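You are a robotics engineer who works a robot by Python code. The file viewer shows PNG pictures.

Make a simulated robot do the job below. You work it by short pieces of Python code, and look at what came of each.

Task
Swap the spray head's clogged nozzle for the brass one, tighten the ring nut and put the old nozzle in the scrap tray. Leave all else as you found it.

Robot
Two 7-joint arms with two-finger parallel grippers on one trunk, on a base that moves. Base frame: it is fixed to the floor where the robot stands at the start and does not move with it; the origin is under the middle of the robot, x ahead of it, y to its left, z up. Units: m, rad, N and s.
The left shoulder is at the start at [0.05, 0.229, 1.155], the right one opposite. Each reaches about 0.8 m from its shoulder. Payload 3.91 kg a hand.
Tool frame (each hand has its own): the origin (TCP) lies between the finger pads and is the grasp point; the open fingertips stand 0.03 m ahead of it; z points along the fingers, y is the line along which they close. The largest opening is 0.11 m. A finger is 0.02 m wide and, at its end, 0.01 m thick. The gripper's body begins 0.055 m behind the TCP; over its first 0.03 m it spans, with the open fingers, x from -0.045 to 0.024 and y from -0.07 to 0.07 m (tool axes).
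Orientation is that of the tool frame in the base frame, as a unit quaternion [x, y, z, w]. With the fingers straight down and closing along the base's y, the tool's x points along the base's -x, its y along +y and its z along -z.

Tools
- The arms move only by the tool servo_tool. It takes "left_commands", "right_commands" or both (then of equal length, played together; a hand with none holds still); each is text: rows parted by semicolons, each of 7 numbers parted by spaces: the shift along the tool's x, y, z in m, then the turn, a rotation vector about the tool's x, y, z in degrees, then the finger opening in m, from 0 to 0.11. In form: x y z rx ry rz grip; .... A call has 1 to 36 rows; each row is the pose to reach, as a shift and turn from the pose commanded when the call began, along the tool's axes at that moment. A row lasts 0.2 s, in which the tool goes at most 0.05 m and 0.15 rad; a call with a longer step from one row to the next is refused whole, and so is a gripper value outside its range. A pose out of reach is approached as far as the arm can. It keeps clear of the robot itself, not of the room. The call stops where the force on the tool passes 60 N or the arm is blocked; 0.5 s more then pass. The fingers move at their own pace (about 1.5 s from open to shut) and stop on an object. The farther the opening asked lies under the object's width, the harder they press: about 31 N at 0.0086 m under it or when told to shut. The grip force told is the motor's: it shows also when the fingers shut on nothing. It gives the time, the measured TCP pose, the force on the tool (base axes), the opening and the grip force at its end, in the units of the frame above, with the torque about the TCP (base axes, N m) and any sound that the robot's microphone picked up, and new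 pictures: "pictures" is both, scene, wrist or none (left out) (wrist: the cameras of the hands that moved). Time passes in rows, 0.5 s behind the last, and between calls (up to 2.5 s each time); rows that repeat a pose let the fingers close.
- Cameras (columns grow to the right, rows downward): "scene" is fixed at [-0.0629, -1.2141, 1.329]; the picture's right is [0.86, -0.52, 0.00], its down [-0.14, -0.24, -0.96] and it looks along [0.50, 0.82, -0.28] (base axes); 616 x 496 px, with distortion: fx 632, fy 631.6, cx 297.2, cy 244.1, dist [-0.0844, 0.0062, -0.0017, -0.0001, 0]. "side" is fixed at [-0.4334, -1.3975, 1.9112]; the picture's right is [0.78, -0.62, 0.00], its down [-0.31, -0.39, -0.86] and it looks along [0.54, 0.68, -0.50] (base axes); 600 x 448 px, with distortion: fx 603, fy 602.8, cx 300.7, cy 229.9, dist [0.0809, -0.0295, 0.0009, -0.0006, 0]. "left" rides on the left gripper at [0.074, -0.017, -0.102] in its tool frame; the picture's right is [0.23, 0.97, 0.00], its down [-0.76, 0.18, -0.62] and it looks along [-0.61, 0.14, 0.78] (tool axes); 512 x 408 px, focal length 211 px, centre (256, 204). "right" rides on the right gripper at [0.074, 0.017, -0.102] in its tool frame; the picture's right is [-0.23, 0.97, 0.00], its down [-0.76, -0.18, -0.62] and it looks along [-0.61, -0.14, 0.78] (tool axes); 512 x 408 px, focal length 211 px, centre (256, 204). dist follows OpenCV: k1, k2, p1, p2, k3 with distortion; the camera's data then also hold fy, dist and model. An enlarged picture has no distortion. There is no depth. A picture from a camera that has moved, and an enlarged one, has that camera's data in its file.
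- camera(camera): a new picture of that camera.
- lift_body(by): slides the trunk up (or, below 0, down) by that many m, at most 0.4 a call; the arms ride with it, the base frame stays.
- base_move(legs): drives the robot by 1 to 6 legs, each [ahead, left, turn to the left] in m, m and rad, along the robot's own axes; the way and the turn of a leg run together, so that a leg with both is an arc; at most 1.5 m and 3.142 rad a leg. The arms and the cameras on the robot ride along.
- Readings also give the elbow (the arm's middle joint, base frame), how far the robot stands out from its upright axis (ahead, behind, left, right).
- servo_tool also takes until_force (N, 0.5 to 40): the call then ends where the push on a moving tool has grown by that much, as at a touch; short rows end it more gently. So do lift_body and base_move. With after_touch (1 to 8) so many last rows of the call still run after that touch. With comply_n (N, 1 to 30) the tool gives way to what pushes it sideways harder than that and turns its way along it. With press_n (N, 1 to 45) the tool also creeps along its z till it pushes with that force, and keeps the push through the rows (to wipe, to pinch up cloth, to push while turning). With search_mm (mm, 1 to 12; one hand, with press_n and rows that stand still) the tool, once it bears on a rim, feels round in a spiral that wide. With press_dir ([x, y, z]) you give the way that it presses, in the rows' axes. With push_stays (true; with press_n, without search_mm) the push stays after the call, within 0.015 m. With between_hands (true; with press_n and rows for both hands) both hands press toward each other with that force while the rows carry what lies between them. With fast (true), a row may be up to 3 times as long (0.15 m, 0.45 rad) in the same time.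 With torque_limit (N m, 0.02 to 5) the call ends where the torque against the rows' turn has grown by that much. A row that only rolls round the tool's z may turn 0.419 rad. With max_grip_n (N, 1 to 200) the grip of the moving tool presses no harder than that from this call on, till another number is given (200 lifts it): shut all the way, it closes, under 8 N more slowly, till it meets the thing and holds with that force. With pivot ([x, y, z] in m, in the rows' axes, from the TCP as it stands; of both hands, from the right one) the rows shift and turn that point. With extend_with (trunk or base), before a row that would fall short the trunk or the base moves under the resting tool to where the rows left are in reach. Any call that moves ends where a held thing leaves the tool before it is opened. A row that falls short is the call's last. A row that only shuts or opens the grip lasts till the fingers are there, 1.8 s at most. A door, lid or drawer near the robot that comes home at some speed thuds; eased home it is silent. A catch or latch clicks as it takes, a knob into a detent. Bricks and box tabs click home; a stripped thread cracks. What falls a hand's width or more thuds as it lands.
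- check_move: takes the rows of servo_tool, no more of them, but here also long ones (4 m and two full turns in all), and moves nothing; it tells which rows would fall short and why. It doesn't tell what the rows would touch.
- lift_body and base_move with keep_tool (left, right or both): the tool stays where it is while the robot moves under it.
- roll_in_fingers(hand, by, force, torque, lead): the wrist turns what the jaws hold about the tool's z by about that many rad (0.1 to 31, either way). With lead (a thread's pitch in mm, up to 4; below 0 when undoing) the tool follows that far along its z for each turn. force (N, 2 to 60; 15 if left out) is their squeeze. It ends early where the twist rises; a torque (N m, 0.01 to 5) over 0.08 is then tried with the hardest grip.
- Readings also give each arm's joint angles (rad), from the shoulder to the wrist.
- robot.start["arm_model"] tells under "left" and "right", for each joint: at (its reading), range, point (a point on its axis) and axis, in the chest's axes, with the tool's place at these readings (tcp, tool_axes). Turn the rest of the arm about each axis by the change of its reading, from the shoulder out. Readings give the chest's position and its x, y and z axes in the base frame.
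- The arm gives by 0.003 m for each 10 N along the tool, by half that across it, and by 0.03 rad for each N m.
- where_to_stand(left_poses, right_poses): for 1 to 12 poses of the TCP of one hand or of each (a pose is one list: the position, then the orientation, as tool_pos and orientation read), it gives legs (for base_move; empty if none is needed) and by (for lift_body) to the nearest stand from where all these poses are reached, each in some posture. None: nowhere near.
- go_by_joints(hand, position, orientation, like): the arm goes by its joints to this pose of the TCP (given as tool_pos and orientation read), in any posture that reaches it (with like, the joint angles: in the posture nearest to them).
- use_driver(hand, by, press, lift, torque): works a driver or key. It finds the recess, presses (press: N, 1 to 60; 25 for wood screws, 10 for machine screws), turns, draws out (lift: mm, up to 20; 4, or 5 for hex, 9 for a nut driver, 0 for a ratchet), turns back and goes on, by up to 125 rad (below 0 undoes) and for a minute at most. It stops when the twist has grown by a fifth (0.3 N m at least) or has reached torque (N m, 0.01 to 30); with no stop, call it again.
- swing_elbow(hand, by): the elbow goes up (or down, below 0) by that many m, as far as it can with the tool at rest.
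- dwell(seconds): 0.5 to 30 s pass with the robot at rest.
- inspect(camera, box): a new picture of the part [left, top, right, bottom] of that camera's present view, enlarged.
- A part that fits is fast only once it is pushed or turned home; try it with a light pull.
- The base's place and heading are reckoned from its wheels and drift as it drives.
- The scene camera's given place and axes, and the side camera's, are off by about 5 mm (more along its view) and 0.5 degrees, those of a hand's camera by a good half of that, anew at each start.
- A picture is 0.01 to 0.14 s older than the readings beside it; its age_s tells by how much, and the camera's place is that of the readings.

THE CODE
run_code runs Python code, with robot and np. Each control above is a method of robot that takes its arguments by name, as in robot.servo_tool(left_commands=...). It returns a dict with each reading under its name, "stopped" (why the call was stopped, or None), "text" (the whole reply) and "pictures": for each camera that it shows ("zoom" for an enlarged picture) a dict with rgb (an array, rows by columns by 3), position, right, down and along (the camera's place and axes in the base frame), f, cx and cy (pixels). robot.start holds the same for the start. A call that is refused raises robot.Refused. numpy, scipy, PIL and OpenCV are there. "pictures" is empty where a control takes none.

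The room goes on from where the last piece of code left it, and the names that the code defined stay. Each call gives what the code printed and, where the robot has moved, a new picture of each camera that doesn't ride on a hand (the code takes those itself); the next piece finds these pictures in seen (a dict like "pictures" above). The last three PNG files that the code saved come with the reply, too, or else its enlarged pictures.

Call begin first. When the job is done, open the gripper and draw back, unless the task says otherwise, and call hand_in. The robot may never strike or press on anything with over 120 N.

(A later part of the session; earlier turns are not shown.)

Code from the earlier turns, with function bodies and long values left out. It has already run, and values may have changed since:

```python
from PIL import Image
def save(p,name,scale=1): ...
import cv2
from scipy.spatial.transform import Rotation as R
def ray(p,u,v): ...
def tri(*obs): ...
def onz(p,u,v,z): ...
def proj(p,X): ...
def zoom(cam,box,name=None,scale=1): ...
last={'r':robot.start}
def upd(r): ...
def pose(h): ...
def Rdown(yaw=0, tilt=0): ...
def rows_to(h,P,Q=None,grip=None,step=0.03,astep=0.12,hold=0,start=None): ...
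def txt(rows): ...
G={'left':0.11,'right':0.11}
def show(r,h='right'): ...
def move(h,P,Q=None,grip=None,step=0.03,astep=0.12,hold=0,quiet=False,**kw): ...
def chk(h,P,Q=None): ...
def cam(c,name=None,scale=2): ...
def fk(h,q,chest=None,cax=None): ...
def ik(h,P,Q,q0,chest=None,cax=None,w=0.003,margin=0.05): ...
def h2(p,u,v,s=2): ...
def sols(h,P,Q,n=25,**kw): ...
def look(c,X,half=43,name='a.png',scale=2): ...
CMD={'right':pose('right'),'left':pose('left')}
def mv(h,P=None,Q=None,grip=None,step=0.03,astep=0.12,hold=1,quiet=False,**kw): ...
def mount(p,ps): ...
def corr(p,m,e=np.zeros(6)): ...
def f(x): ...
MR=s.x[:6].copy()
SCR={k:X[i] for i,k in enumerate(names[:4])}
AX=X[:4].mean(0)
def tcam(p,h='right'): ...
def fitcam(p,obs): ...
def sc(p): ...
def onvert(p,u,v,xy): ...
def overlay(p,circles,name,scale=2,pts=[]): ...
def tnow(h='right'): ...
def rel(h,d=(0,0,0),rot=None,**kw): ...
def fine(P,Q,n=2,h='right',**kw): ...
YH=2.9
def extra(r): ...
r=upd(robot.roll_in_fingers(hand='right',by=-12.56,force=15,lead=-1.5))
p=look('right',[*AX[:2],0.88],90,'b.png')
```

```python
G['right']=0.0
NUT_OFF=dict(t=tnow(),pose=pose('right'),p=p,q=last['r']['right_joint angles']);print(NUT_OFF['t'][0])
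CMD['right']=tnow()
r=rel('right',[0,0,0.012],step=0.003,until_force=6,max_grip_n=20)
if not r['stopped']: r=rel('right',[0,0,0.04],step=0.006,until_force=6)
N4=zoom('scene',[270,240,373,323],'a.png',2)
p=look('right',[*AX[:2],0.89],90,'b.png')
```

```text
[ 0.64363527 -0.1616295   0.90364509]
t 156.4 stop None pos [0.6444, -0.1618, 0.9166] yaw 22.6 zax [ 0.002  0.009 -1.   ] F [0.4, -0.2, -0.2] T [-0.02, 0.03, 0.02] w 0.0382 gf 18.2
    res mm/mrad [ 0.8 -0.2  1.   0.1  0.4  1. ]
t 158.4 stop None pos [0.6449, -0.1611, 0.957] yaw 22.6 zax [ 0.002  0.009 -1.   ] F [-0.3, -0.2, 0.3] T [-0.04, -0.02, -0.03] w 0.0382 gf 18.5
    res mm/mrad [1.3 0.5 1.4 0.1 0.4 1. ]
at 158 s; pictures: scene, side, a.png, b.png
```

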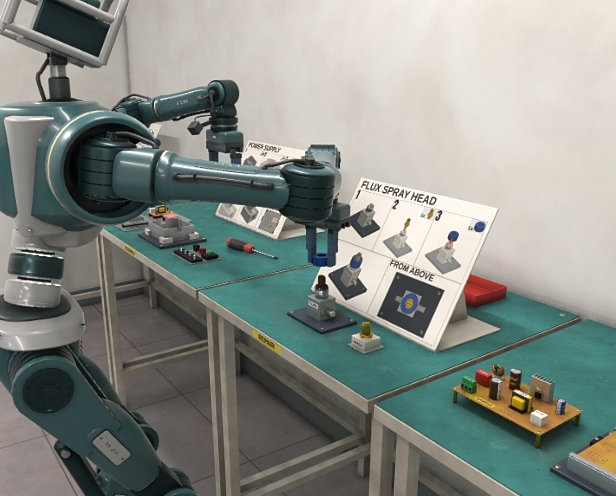

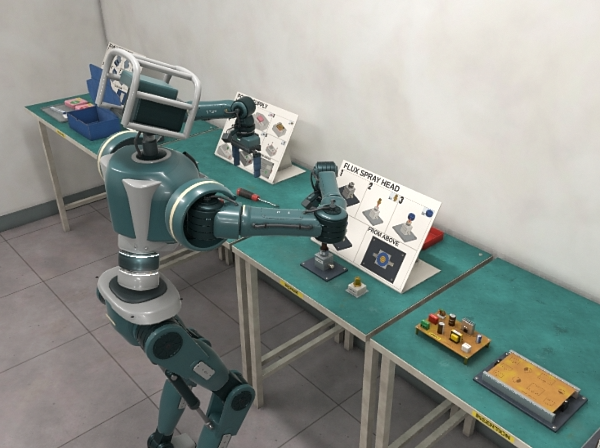

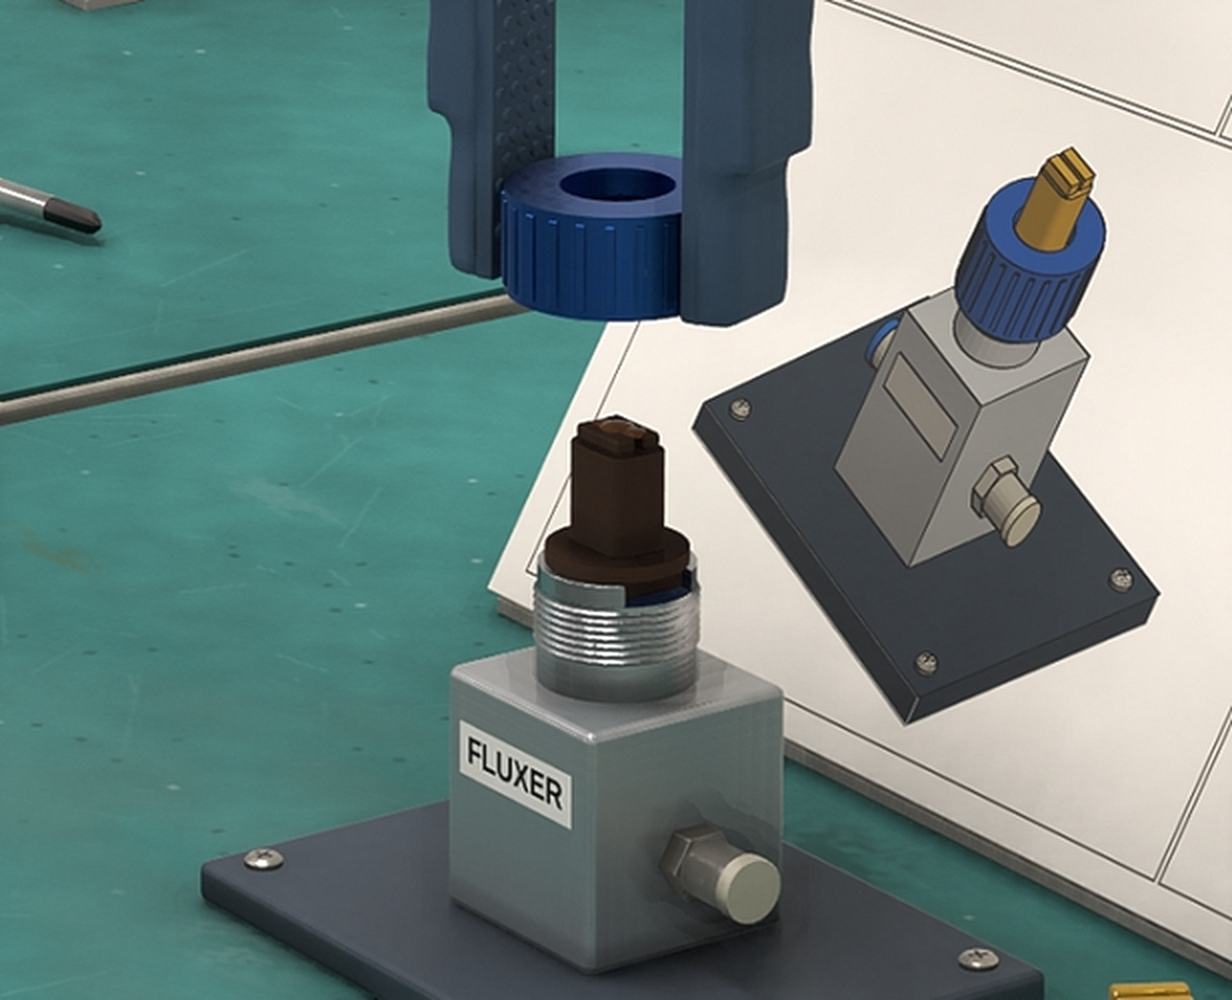

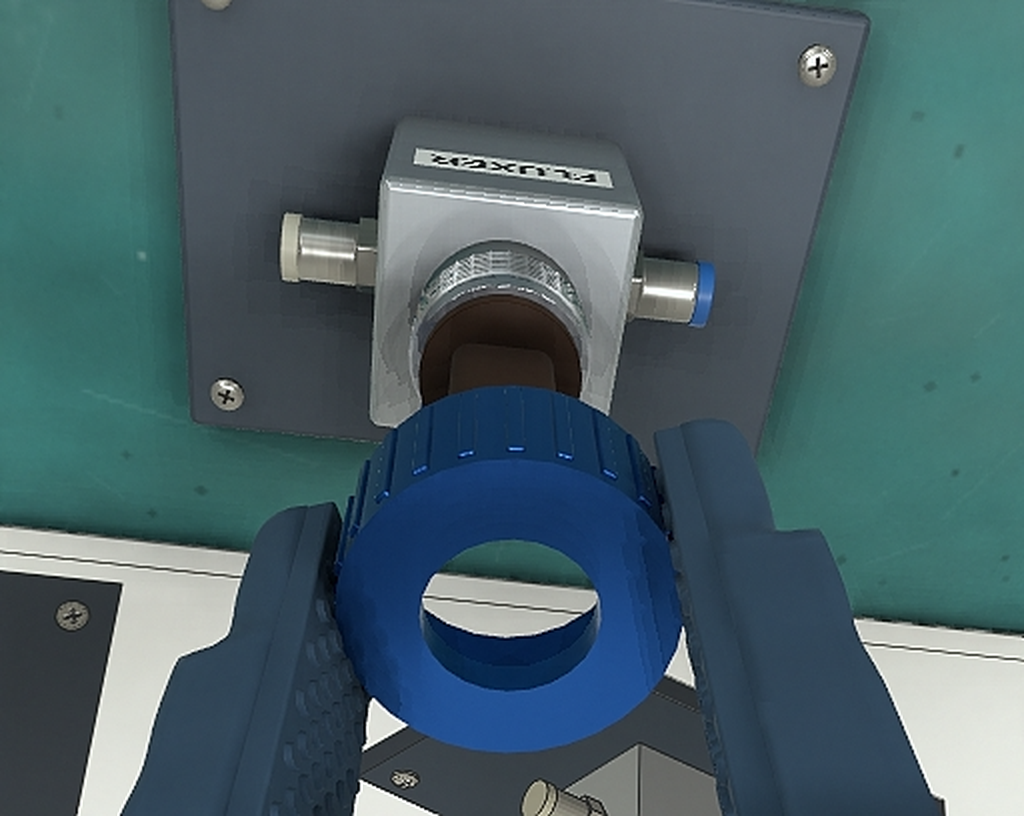

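```python
mv('right',[0.60,-0.035,0.955],Rdown(22.6),step=0.02)
mv('right',[0.60,-0.035,0.85],step=0.02,hold=2)
fine([0.60,-0.035,0.85],Rdown(22.6),n=1)
r=rel('right',[0,0,-0.03],step=0.0012,hold=0,until_force=3)
print(tnow()[0])
look('scene',[0.615,0.0,0.82],52,'a.png');
p=look('right',[0.6,-0.035,0.82],90,'b.png')
```

```text
t 160.4 stop None pos [0.6004, -0.0348, 0.9547] yaw 22.6 zax [-0.004  0.001 -1.   ] F [0.7, -1.0, -0.4] T [-0.02, -0.01, -0.01] w 0.0382 gf 17.8
    res mm/mrad [ 0.4  0.2 -0.3  1.2  4.3 -0. ]
t 162.0 stop None pos [0.599, -0.0349, 0.8541] yaw 22.6 zax [-0.004  0.001 -1.   ] F [0.0, -0.1, -0.4] T [-0.01, 0.01, 0.01] w 0.0382 gf 18.5
    res mm/mrad [-1.   0.1  4.1  1.2  4.3 -0. ]
err mm [ 0.6 -0.7 -0.6] mrad [-0.6  1.8  1.4]
t 166.8 stop stopped in row 17 (right hand): the force on the tool changed by as much as was asked; the commanded pose now lies on the row's line, as far along as the tool got pos [0.6037, -0.0333, 0.8311] yaw 22.6 zax [-0.004  0.001 -1.   ] F [0.9, 0.0, -0.6] T [0.0, 0.04, -0.02] w 0.0382 gf 18.4
    res mm/mrad [ 1.   1.9 15.1  1.4  5.6 -0.3]
[ 0.60178709 -0.03331932  0.8309178 ]
at 167 s; pictures: scene, side, a.png, b.png
```

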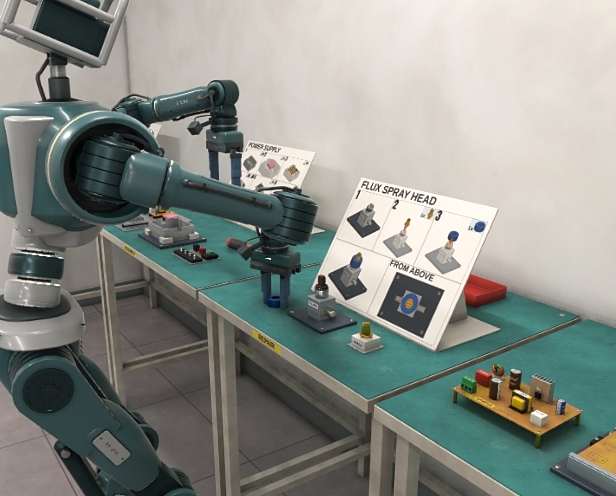

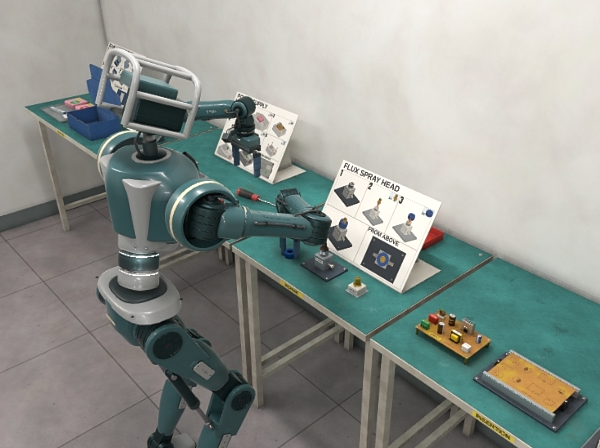

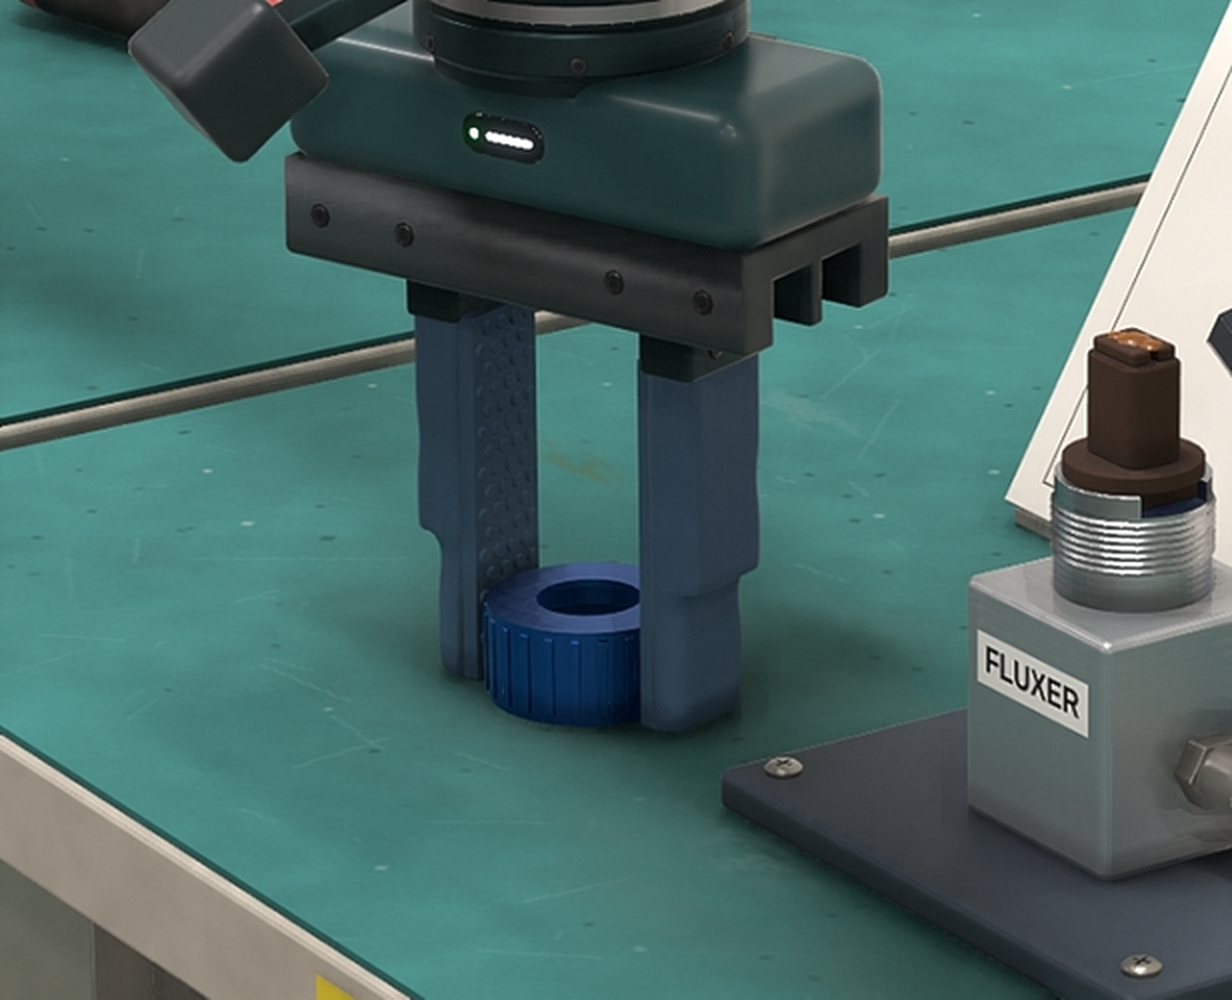

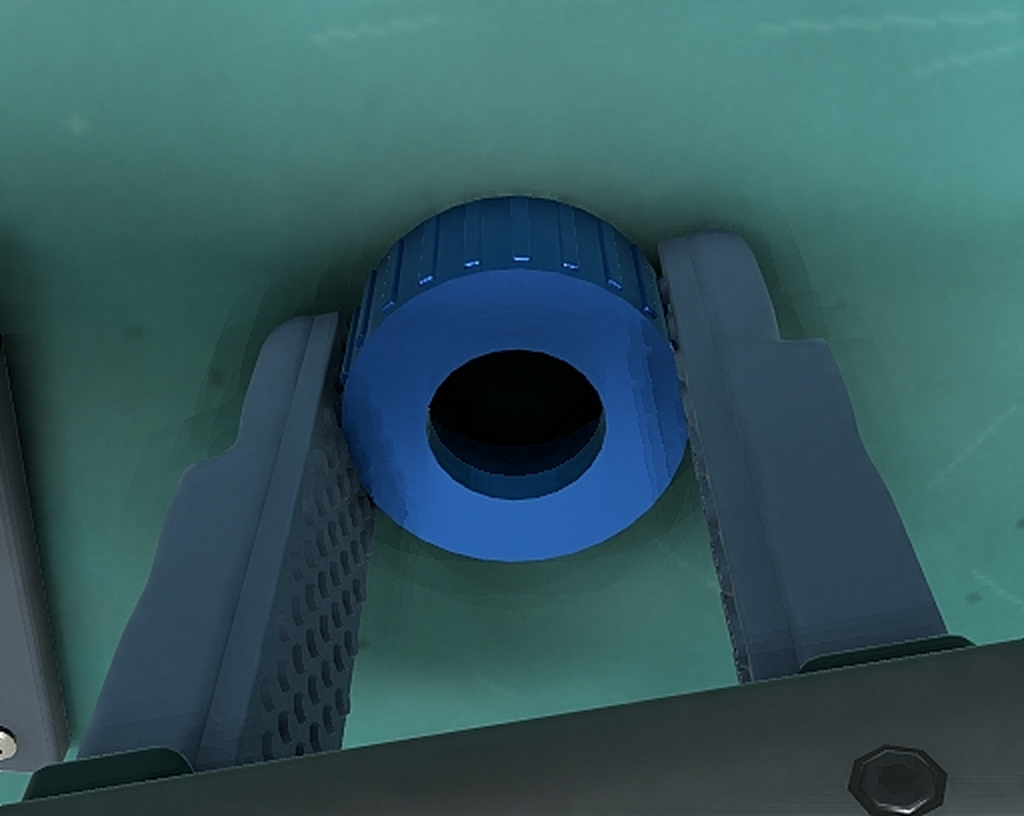

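```python
NUT_DOWN=dict(t=tnow(),p=p)
CMD['right']=tnow()
mv('right',grip=0.06,hold=5)
rel('right',[0,0,0.03],step=0.01)
mv('right',[0.60,-0.035,0.96],Rdown(0),step=0.025)
PN=look('right',[0.602,-0.033,0.81],60,'c.png',1)
mv('right',[0.646,-0.316,0.96],Rdown(0),step=0.03)
mv('right',[0.646,-0.316,0.90],Rdown(0),step=0.02,hold=3)
B1=look('right',[0.646,-0.316,0.83],45,'a.png')
mv('right',[0.646,-0.316,0.90],Rdown(-90),hold=3)
B2=look('right',[0.646,-0.316,0.83],45,'b.png')
```

```text
t 168.6 stop None pos [0.6037, -0.0333, 0.8311] yaw 22.6 zax [-0.004  0.001 -1.   ] F [0.3, 0.6, 0.1] T [-0.03, -0.01, 0.0] w 0.0602 gf 0.1
    res mm/mrad [1.9 0.  0.2 0.6 2.8 0.7]
t 169.8 stop None pos [0.6039, -0.0339, 0.8613] yaw 22.6 zax [-0.004  0.001 -1.   ] F [-0.1, -0.8, 0.0] T [0.0, 0.01, 0.01] w 0.0602 gf 0.0
    res mm/mrad [ 2.1 -0.6  0.4  0.6  2.8  0.7]
t 170.9 stop None pos [0.6012, -0.0366, 0.9586] yaw 0.0 zax [ 0.002  0.002 -1.   ] F [0.1, -0.8, 0.2] T [0.02, 0.02, -0.02] w 0.0602 gf 0.0
    res mm/mrad [ 1.2 -1.6 -1.4  2.  -2.   0. ]
t 173.5 stop None pos [0.6466, -0.3184, 0.9606] yaw 0.3 zax [ 0.002  0.004 -1.   ] F [-0.2, 0.2, 0.1] T [-0.03, 0.03, 0.01] w 0.0602 gf 0.0
    res mm/mrad [ 0.6 -2.4  0.6  4.  -2.   6. ]
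t 174.7 stop None pos [0.6483, -0.3162, 0.8987] yaw 0.3 zax [ 0.002  0.002 -1.   ] F [-0.7, -0.8, 0.4] T [0.02, -0.02, -0.01] w 0.0602 gf 0.0
    res mm/mrad [ 2.3 -0.2 -1.3  2.  -2.   6. ]
t 178.2 stop None pos [0.6478, -0.316, 0.899] yaw -89.8 zax [-0.001 -0.001 -1.   ] F [-0.7, -0.4, 0.4] T [0.02, 0.02, 0.0] w 0.0602 gf 0.1
    res mm/mrad [ 1.8  0.  -1.  -1.4  1.4  2.8]
at 178 s; pictures: scene, side, c.png, a.png, b.png
```

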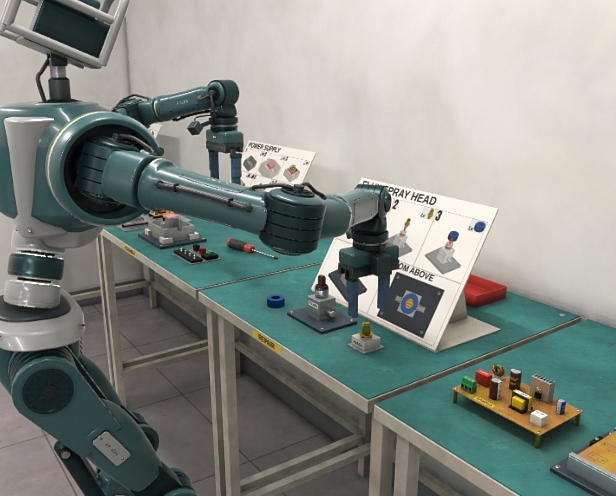

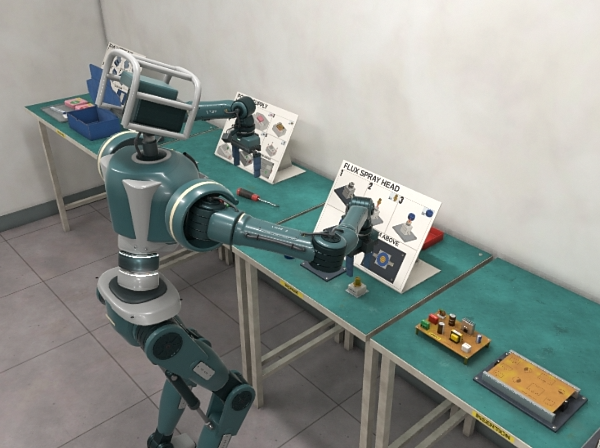

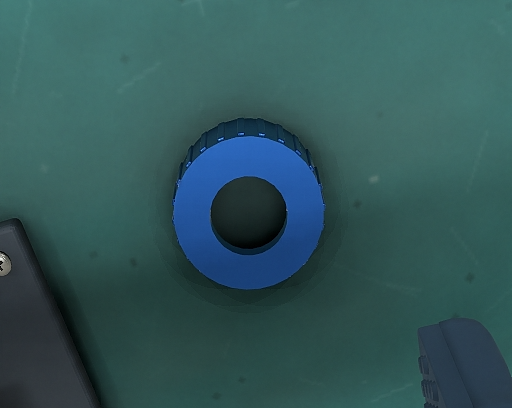

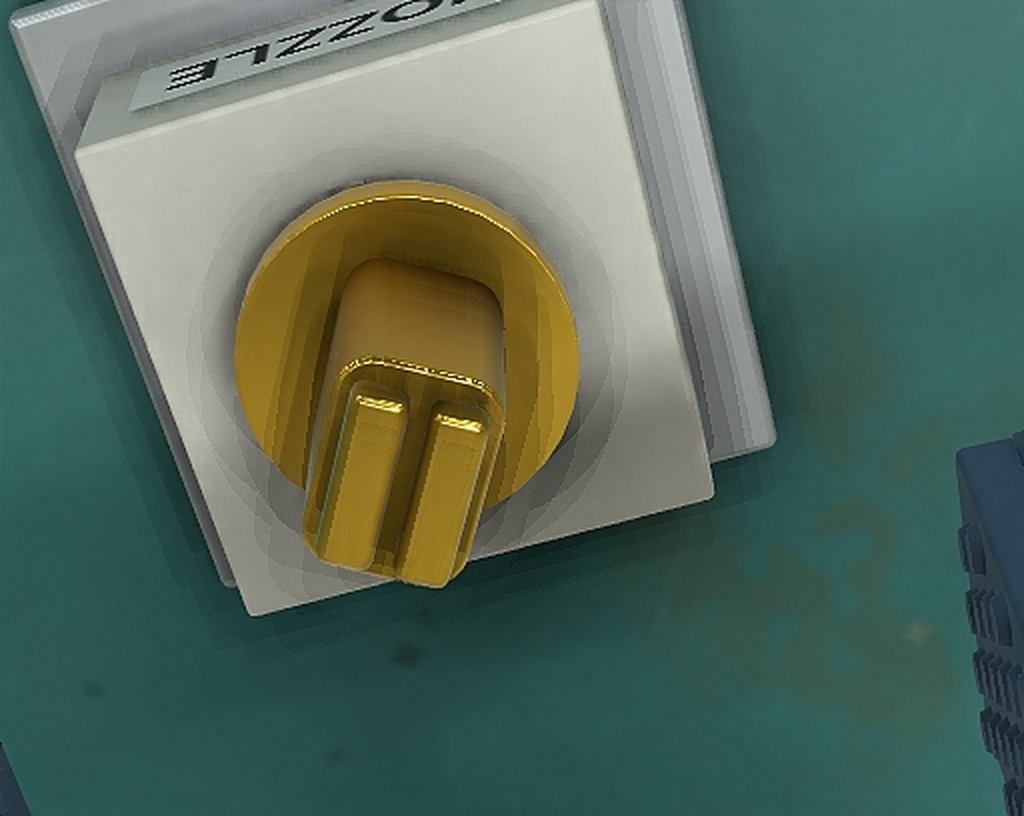

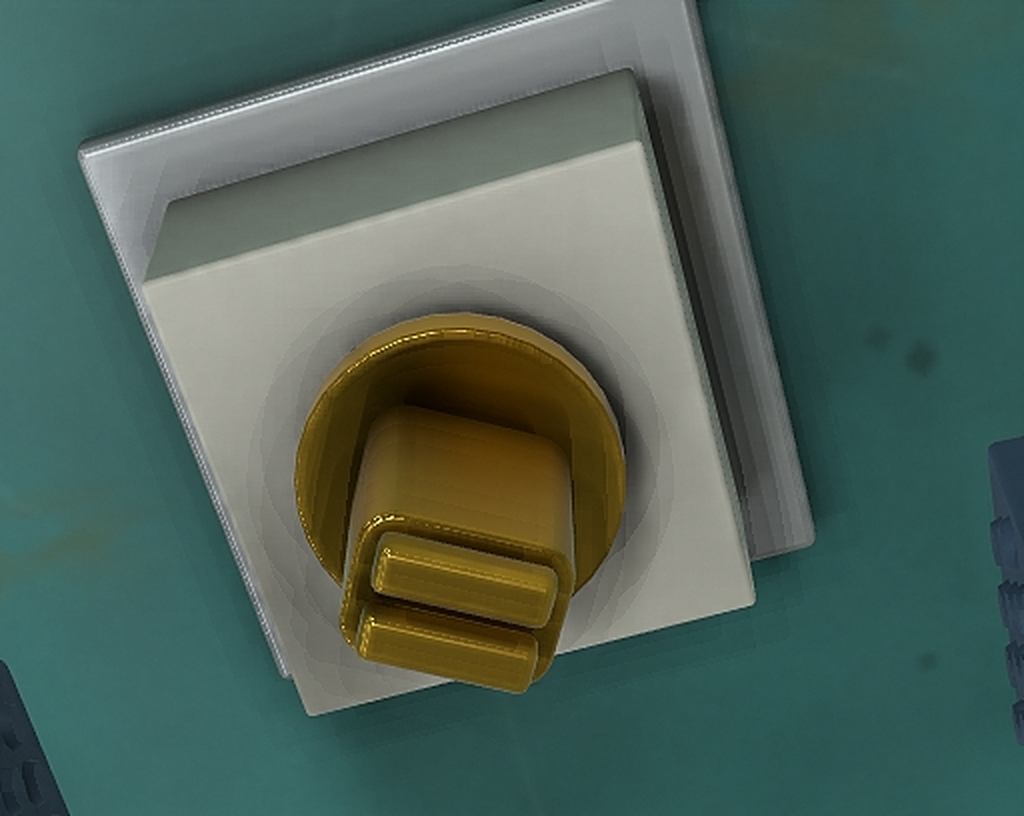

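```python
def rect(p,c,z,half=0.02,n=600,yaw=0):
    # top view: up = +x (turned by yaw), right = -y
    s=np.linspace(-half,half,n);U,Vv=np.meshgrid(s,s)
    a=np.radians(yaw);ex=np.array([np.cos(a),np.sin(a),0]);ey=np.array([-np.sin(a),np.cos(a),0])
    X=np.array([c[0],c[1],z])-Vv[...,None]*ex-U[...,None]*ey
    d=X-np.array(p['position']);zz=d@np.array(p['along'])
    mx=p['cx']+p['f']*(d@np.array(p['right']))/zz;my=p['cy']+p['f']*(d@np.array(p['down']))/zz
    im=cv2.remap(p['rgb'],mx.astype(np.float32),my.astype(np.float32),cv2.INTER_CUBIC)
    im[n//2,::3]=(255,0,255);im[::3,n//2]=(255,0,255)
    return im
b1,b2=corr(B1,MR),corr(B2,MR)
print(tri(h2(b1,401,497),h2(b2,456,620)),tri(h2(b1,408,355),h2(b2,460,484)))
Image.fromarray(np.vstack([np.hstack([rect(b,[0.646,-0.316],z) for b in (b1,b2)]) for z in (0.848,0.826)])).save('a.png')
```

```text
(array([ 0.6415, -0.3221,  0.848 ]), [0.0004, 0.0004]) (array([ 0.6411, -0.3222,  0.8248]), [0.0001, 0.0001])
at 178 s; pictures: a.png
```

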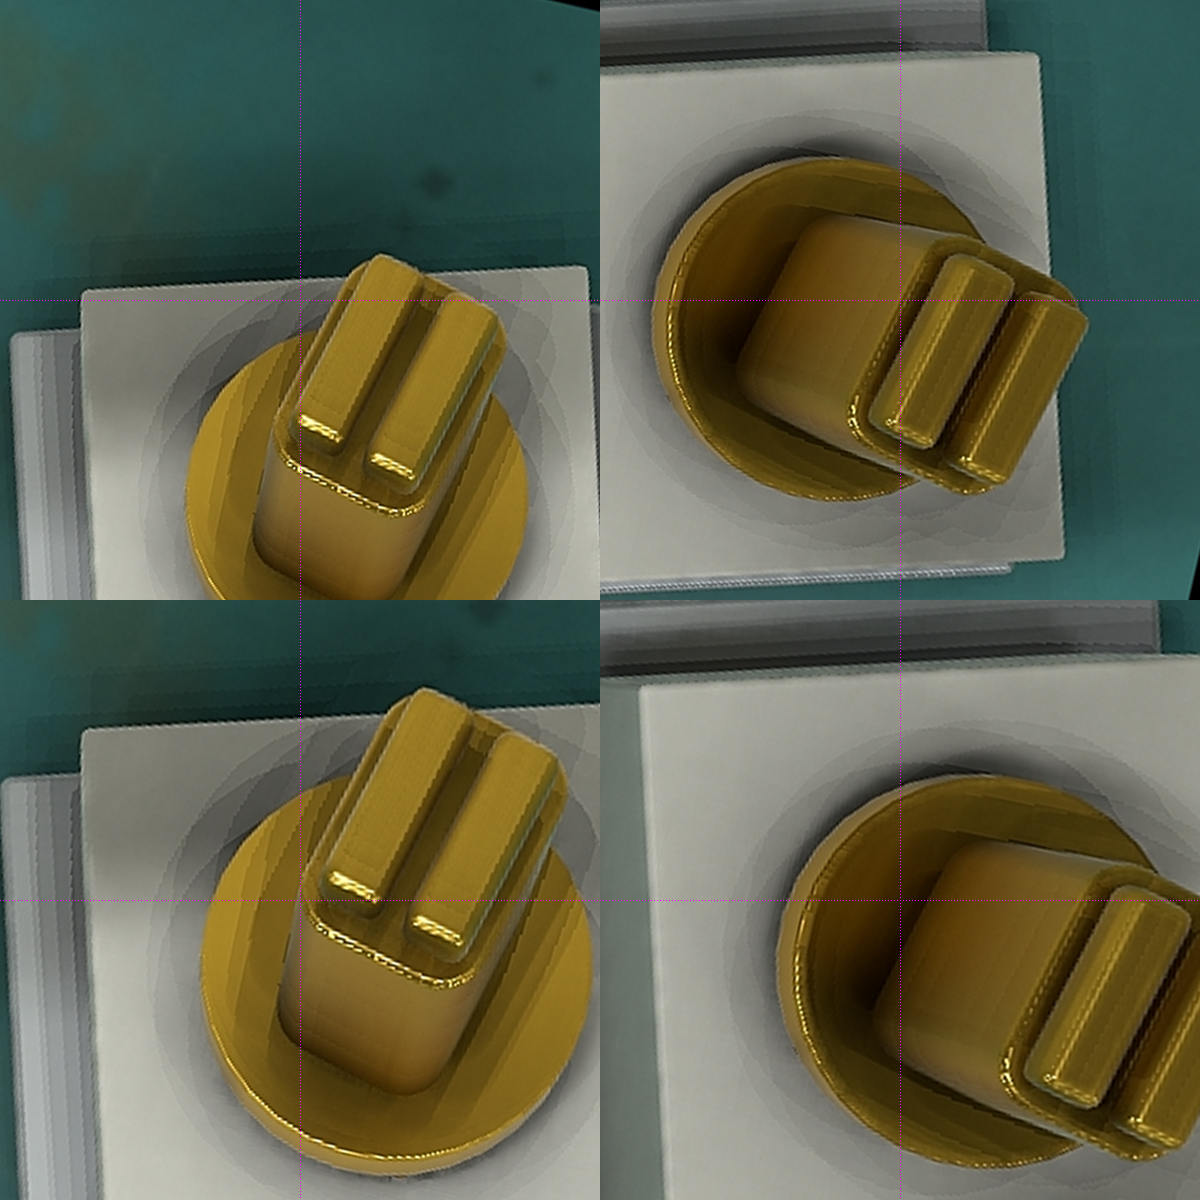

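```python
BR=np.array([0.6413,-0.3221,0.848])
mv('right',[0.646,-0.33,0.99],Rdown(-60))
mv('right',[0.55,-0.43,1.0],Rdown(-27))
CMD['left']=pose('left')
def Rl(t): return R.from_euler('z',YH,degrees=True)*R.from_euler('x',-t,degrees=True)*Rdown(90)
for t in (0,10,15):
    print(t,Rl(t).as_matrix()[:,2].round(2),ik('left',np.array([*AX[:2],0.912]),Rl(t),np.array(last['r']['left_joint angles'])))
    chk('left',[*AX[:2],0.97],Rl(t)); chk('left',[*AX[:2],0.912],Rl(t))
```

```text
t 179.7 stop None pos [0.6482, -0.3327, 0.9897] yaw -60.2 zax [-0.001  0.005 -1.   ] F [-0.4, -0.5, -0.5] T [0.01, 0.0, 0.01] w 0.0602 gf 0.1
    res mm/mrad [ 2.2 -2.7 -0.3  5.5  1.5 -2.8]
t 181.2 stop None pos [0.5513, -0.4288, 0.9988] yaw -27.0 zax [-0.001  0.006 -1.   ] F [-0.5, 0.7, -0.1] T [0.01, 0.04, -0.03] w 0.0602 gf 0.1
    res mm/mrad [ 1.3  1.2 -1.2  6.3  0.5  0.7]
0 [ 0.  0. -1.] (array([ 1.4105181 , -0.35143   , -1.57174805,  0.71990587, -1.71306993,
        1.4670478 , -0.43993138]), np.float64(0.0077443310696502345))
every row is in reach
every row is in reach
10 [ 0.01 -0.17 -0.98] (array([ 1.39331196, -0.25490715, -1.5495205 ,  0.84176544, -1.67117128,
        1.34609064, -0.42693306]), np.float64(0.00011740288714954584))
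every row is in reach
every row is in reach
15 [ 0.01 -0.26 -0.97] (array([ 1.36705173, -0.18957387, -1.51839663,  0.93087771, -1.68119672,
        1.28275518, -0.41427847]), np.float64(0.00011020853359910093))
every row is in reach
every row is in reach
at 181 s; pictures: scene, side
```

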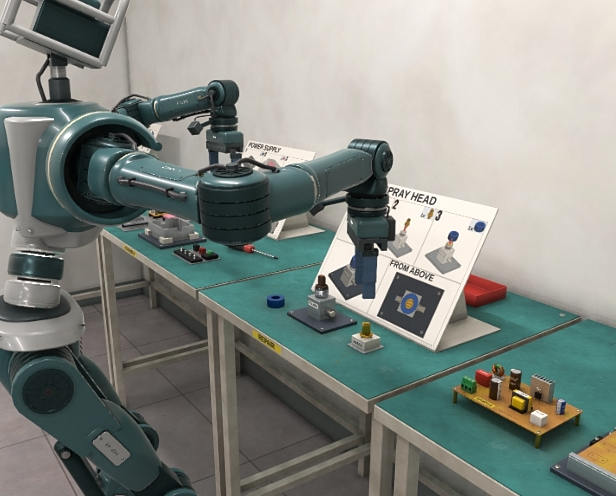

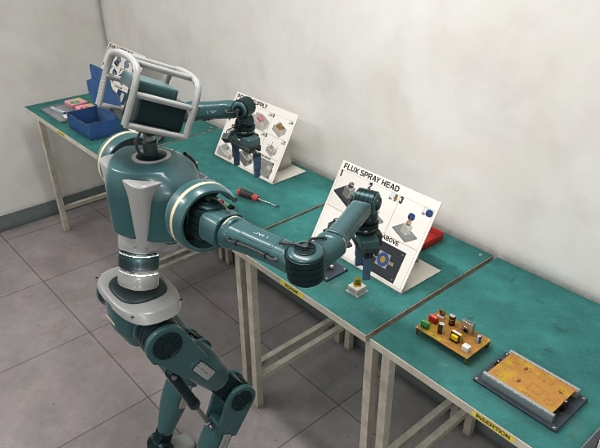

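```python
GL=np.array([0.6435,-0.1574,0.9115])
mv('left',[0.60,0.02,1.03],Rdown(70),grip=0.04,step=0.03)
mv('left',GL+[0,0,0.055],Rl(10),step=0.02,hold=3)
print(last['r']['left_joint angles'])
LA=look('left',[*AX[:2],0.83],90,None)
overlay(LA,[([*AX[:2],0.877],0.013)],'b.png',pts=list(SCR.values())+[[*AX[:2],0.9]])
zoom('scene',[270,240,373,323],'a.png',2);
```

```text
t 183.8 stop None pos [0.5992, 0.0218, 1.0299] yaw 70.4 zax [ 0.     0.003 -1.   ] F [-0.6, 0.3, 0.3] T [0.0, 0.0, -0.01] w 0.0405 gf 0.1
    res mm/mrad [-0.8  1.8 -0.1  2.8 -0.5  6.4]
t 186.6 stop None pos [0.6435, -0.1583, 0.9677] yaw 92.9 zax [ 0.011 -0.17  -0.985] F [-0.6, -0.6, -0.3] T [-0.01, -0.04, 0.01] w 0.0405 gf 0.0
    res mm/mrad [ 0.  -0.9  1.2  3.3 -2.6 -0.7]
[1.504, -0.23, -1.545, 0.899, -1.583, 1.403, -0.394]
at 187 s; pictures: scene, side, b.png, a.png
```

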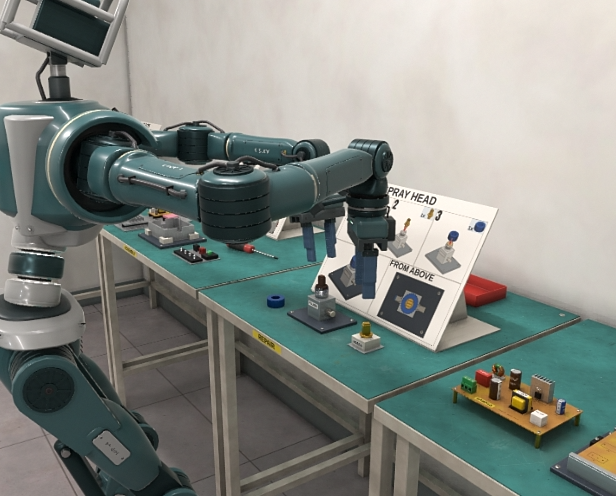

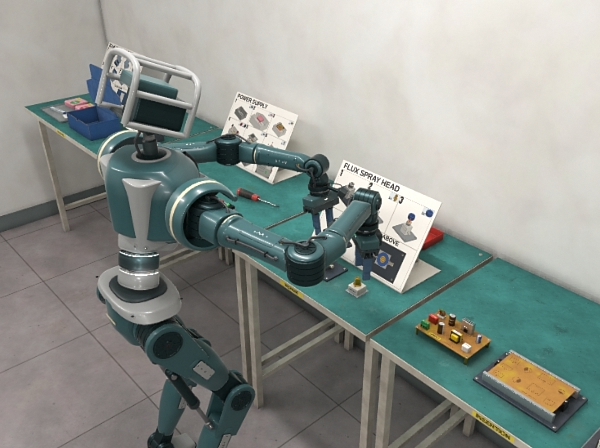

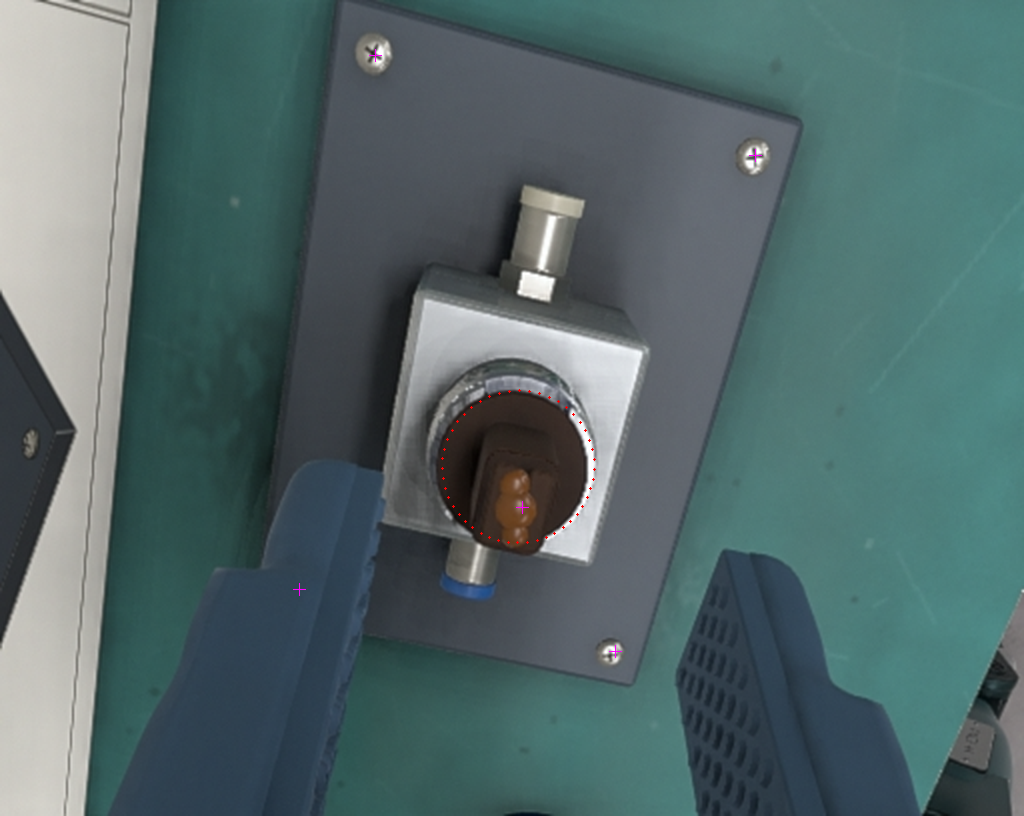

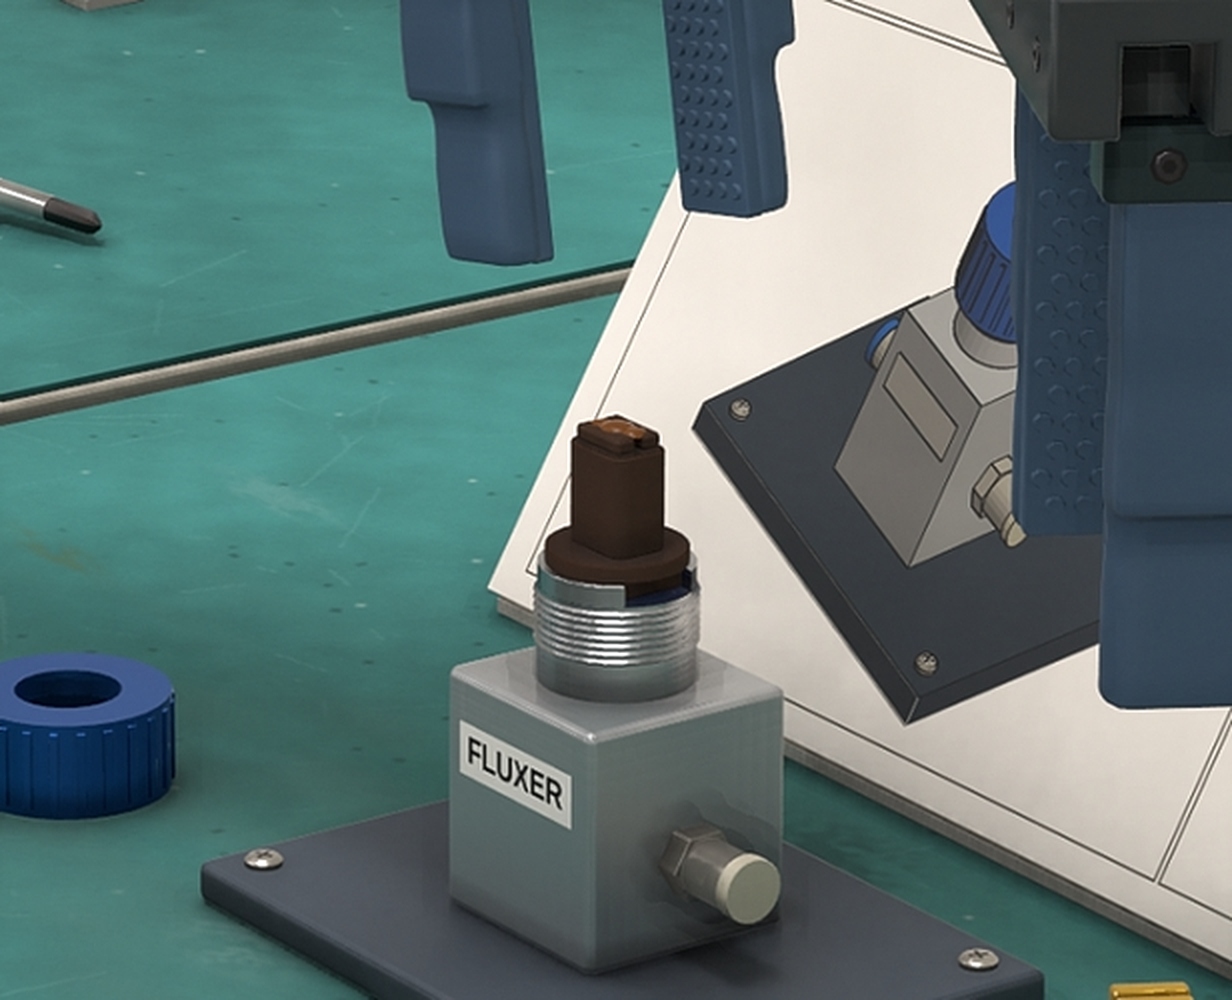

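```python
OLD_SEATED=zoom('scene',[270,250,373,333])
mv('left',GL,step=0.008,hold=2,until_force=5)
LB=look('left',[*AX[:2],0.885],60,'b.png')
zoom('scene',[270,240,373,323],'a.png',2);
```

```text
t 189.4 stop None pos [0.6422, -0.1565, 0.9112] yaw 92.9 zax [ 0.011 -0.17  -0.985] F [0.6, -0.4, 1.0] T [0.01, 0.01, 0.04] w 0.0405 gf 0.1
    res mm/mrad [-1.3  0.9 -0.3  3.3 -2.6 -0.7]
at 189 s; pictures: scene, side, b.png, a.png
```

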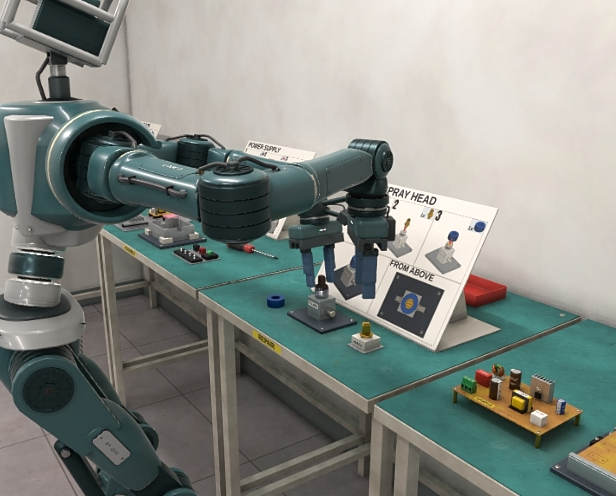

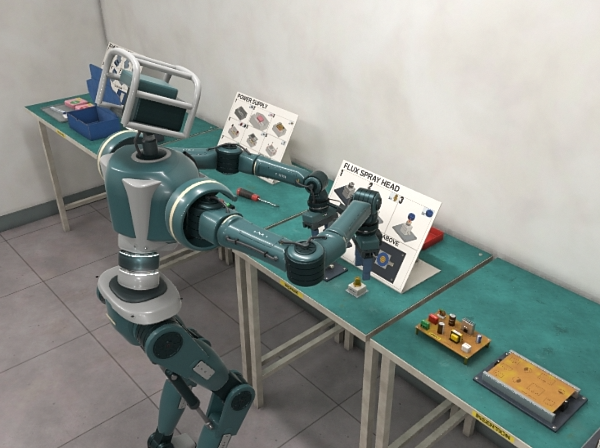

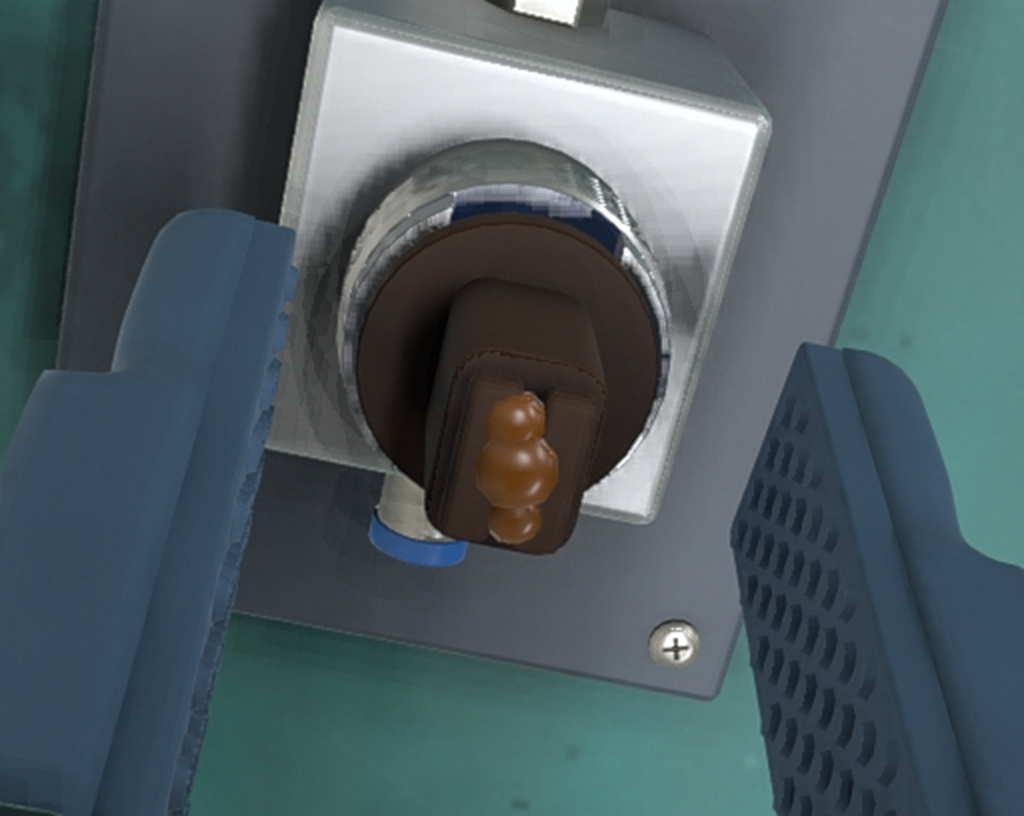

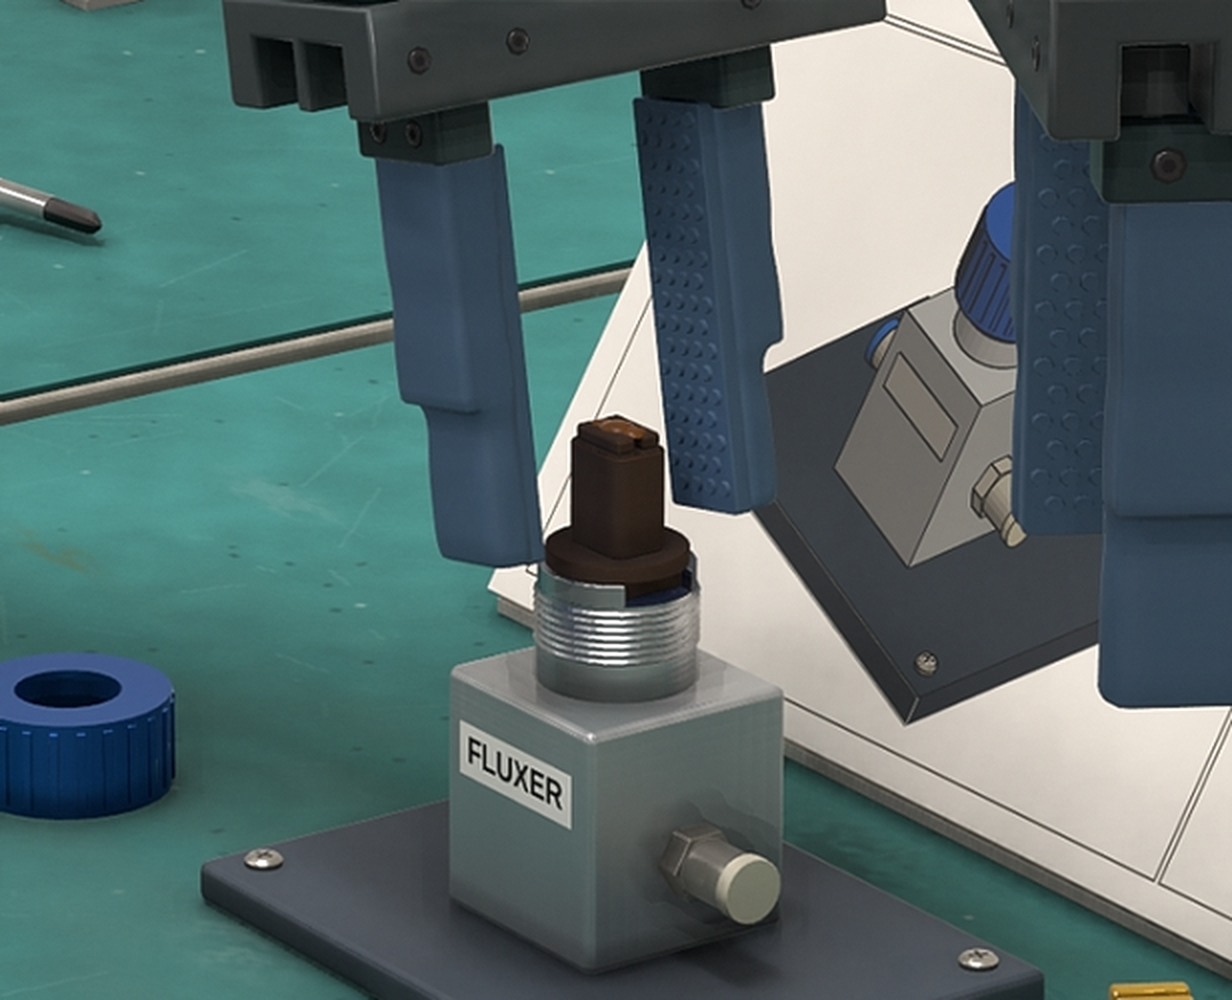

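```python
rel('left',[0.001,0,0],grip=0.02,hold=4)
r=mv('left',grip=0.0,hold=7,max_grip_n=18)
r=rel('left',[0,0,0.008],step=0.001,until_force=12)
zoom('scene',[270,240,373,323],'a.png',2);
LB=look('left',[*AX[:2],0.885],60,'b.png')
```

```text
t 190.5 stop None pos [0.6434, -0.1567, 0.9102] yaw 92.9 zax [ 0.011 -0.17  -0.985] F [-0.5, -0.5, 0.6] T [-0.01, 0.01, 0.01] w 0.0197 gf 0.0
    res mm/mrad [-1.1  0.7 -1.3  3.3 -2.6 -0.7]
t 193.2 stop None pos [0.6437, -0.1567, 0.9103] yaw 92.9 zax [ 0.011 -0.17  -0.985] F [1.4, -0.6, 1.0] T [-0.02, -0.03, -0.01] w 0.0114 gf 14.8
    res mm/mrad [-0.8  0.7 -1.2  3.3 -2.6 -0.7]
t 195.4 stop None pos [0.6434, -0.157, 0.9193] yaw 92.9 zax [ 0.013 -0.169 -0.986] F [0.9, 0.0, -1.4] T [0.0, -0.04, 0.0] w 0.0113 gf 18.7
    res mm/mrad [-1.1  0.4 -0.2  4.7 -4.  -0.6]
at 195 s; pictures: scene, side, a.png, b.png
```

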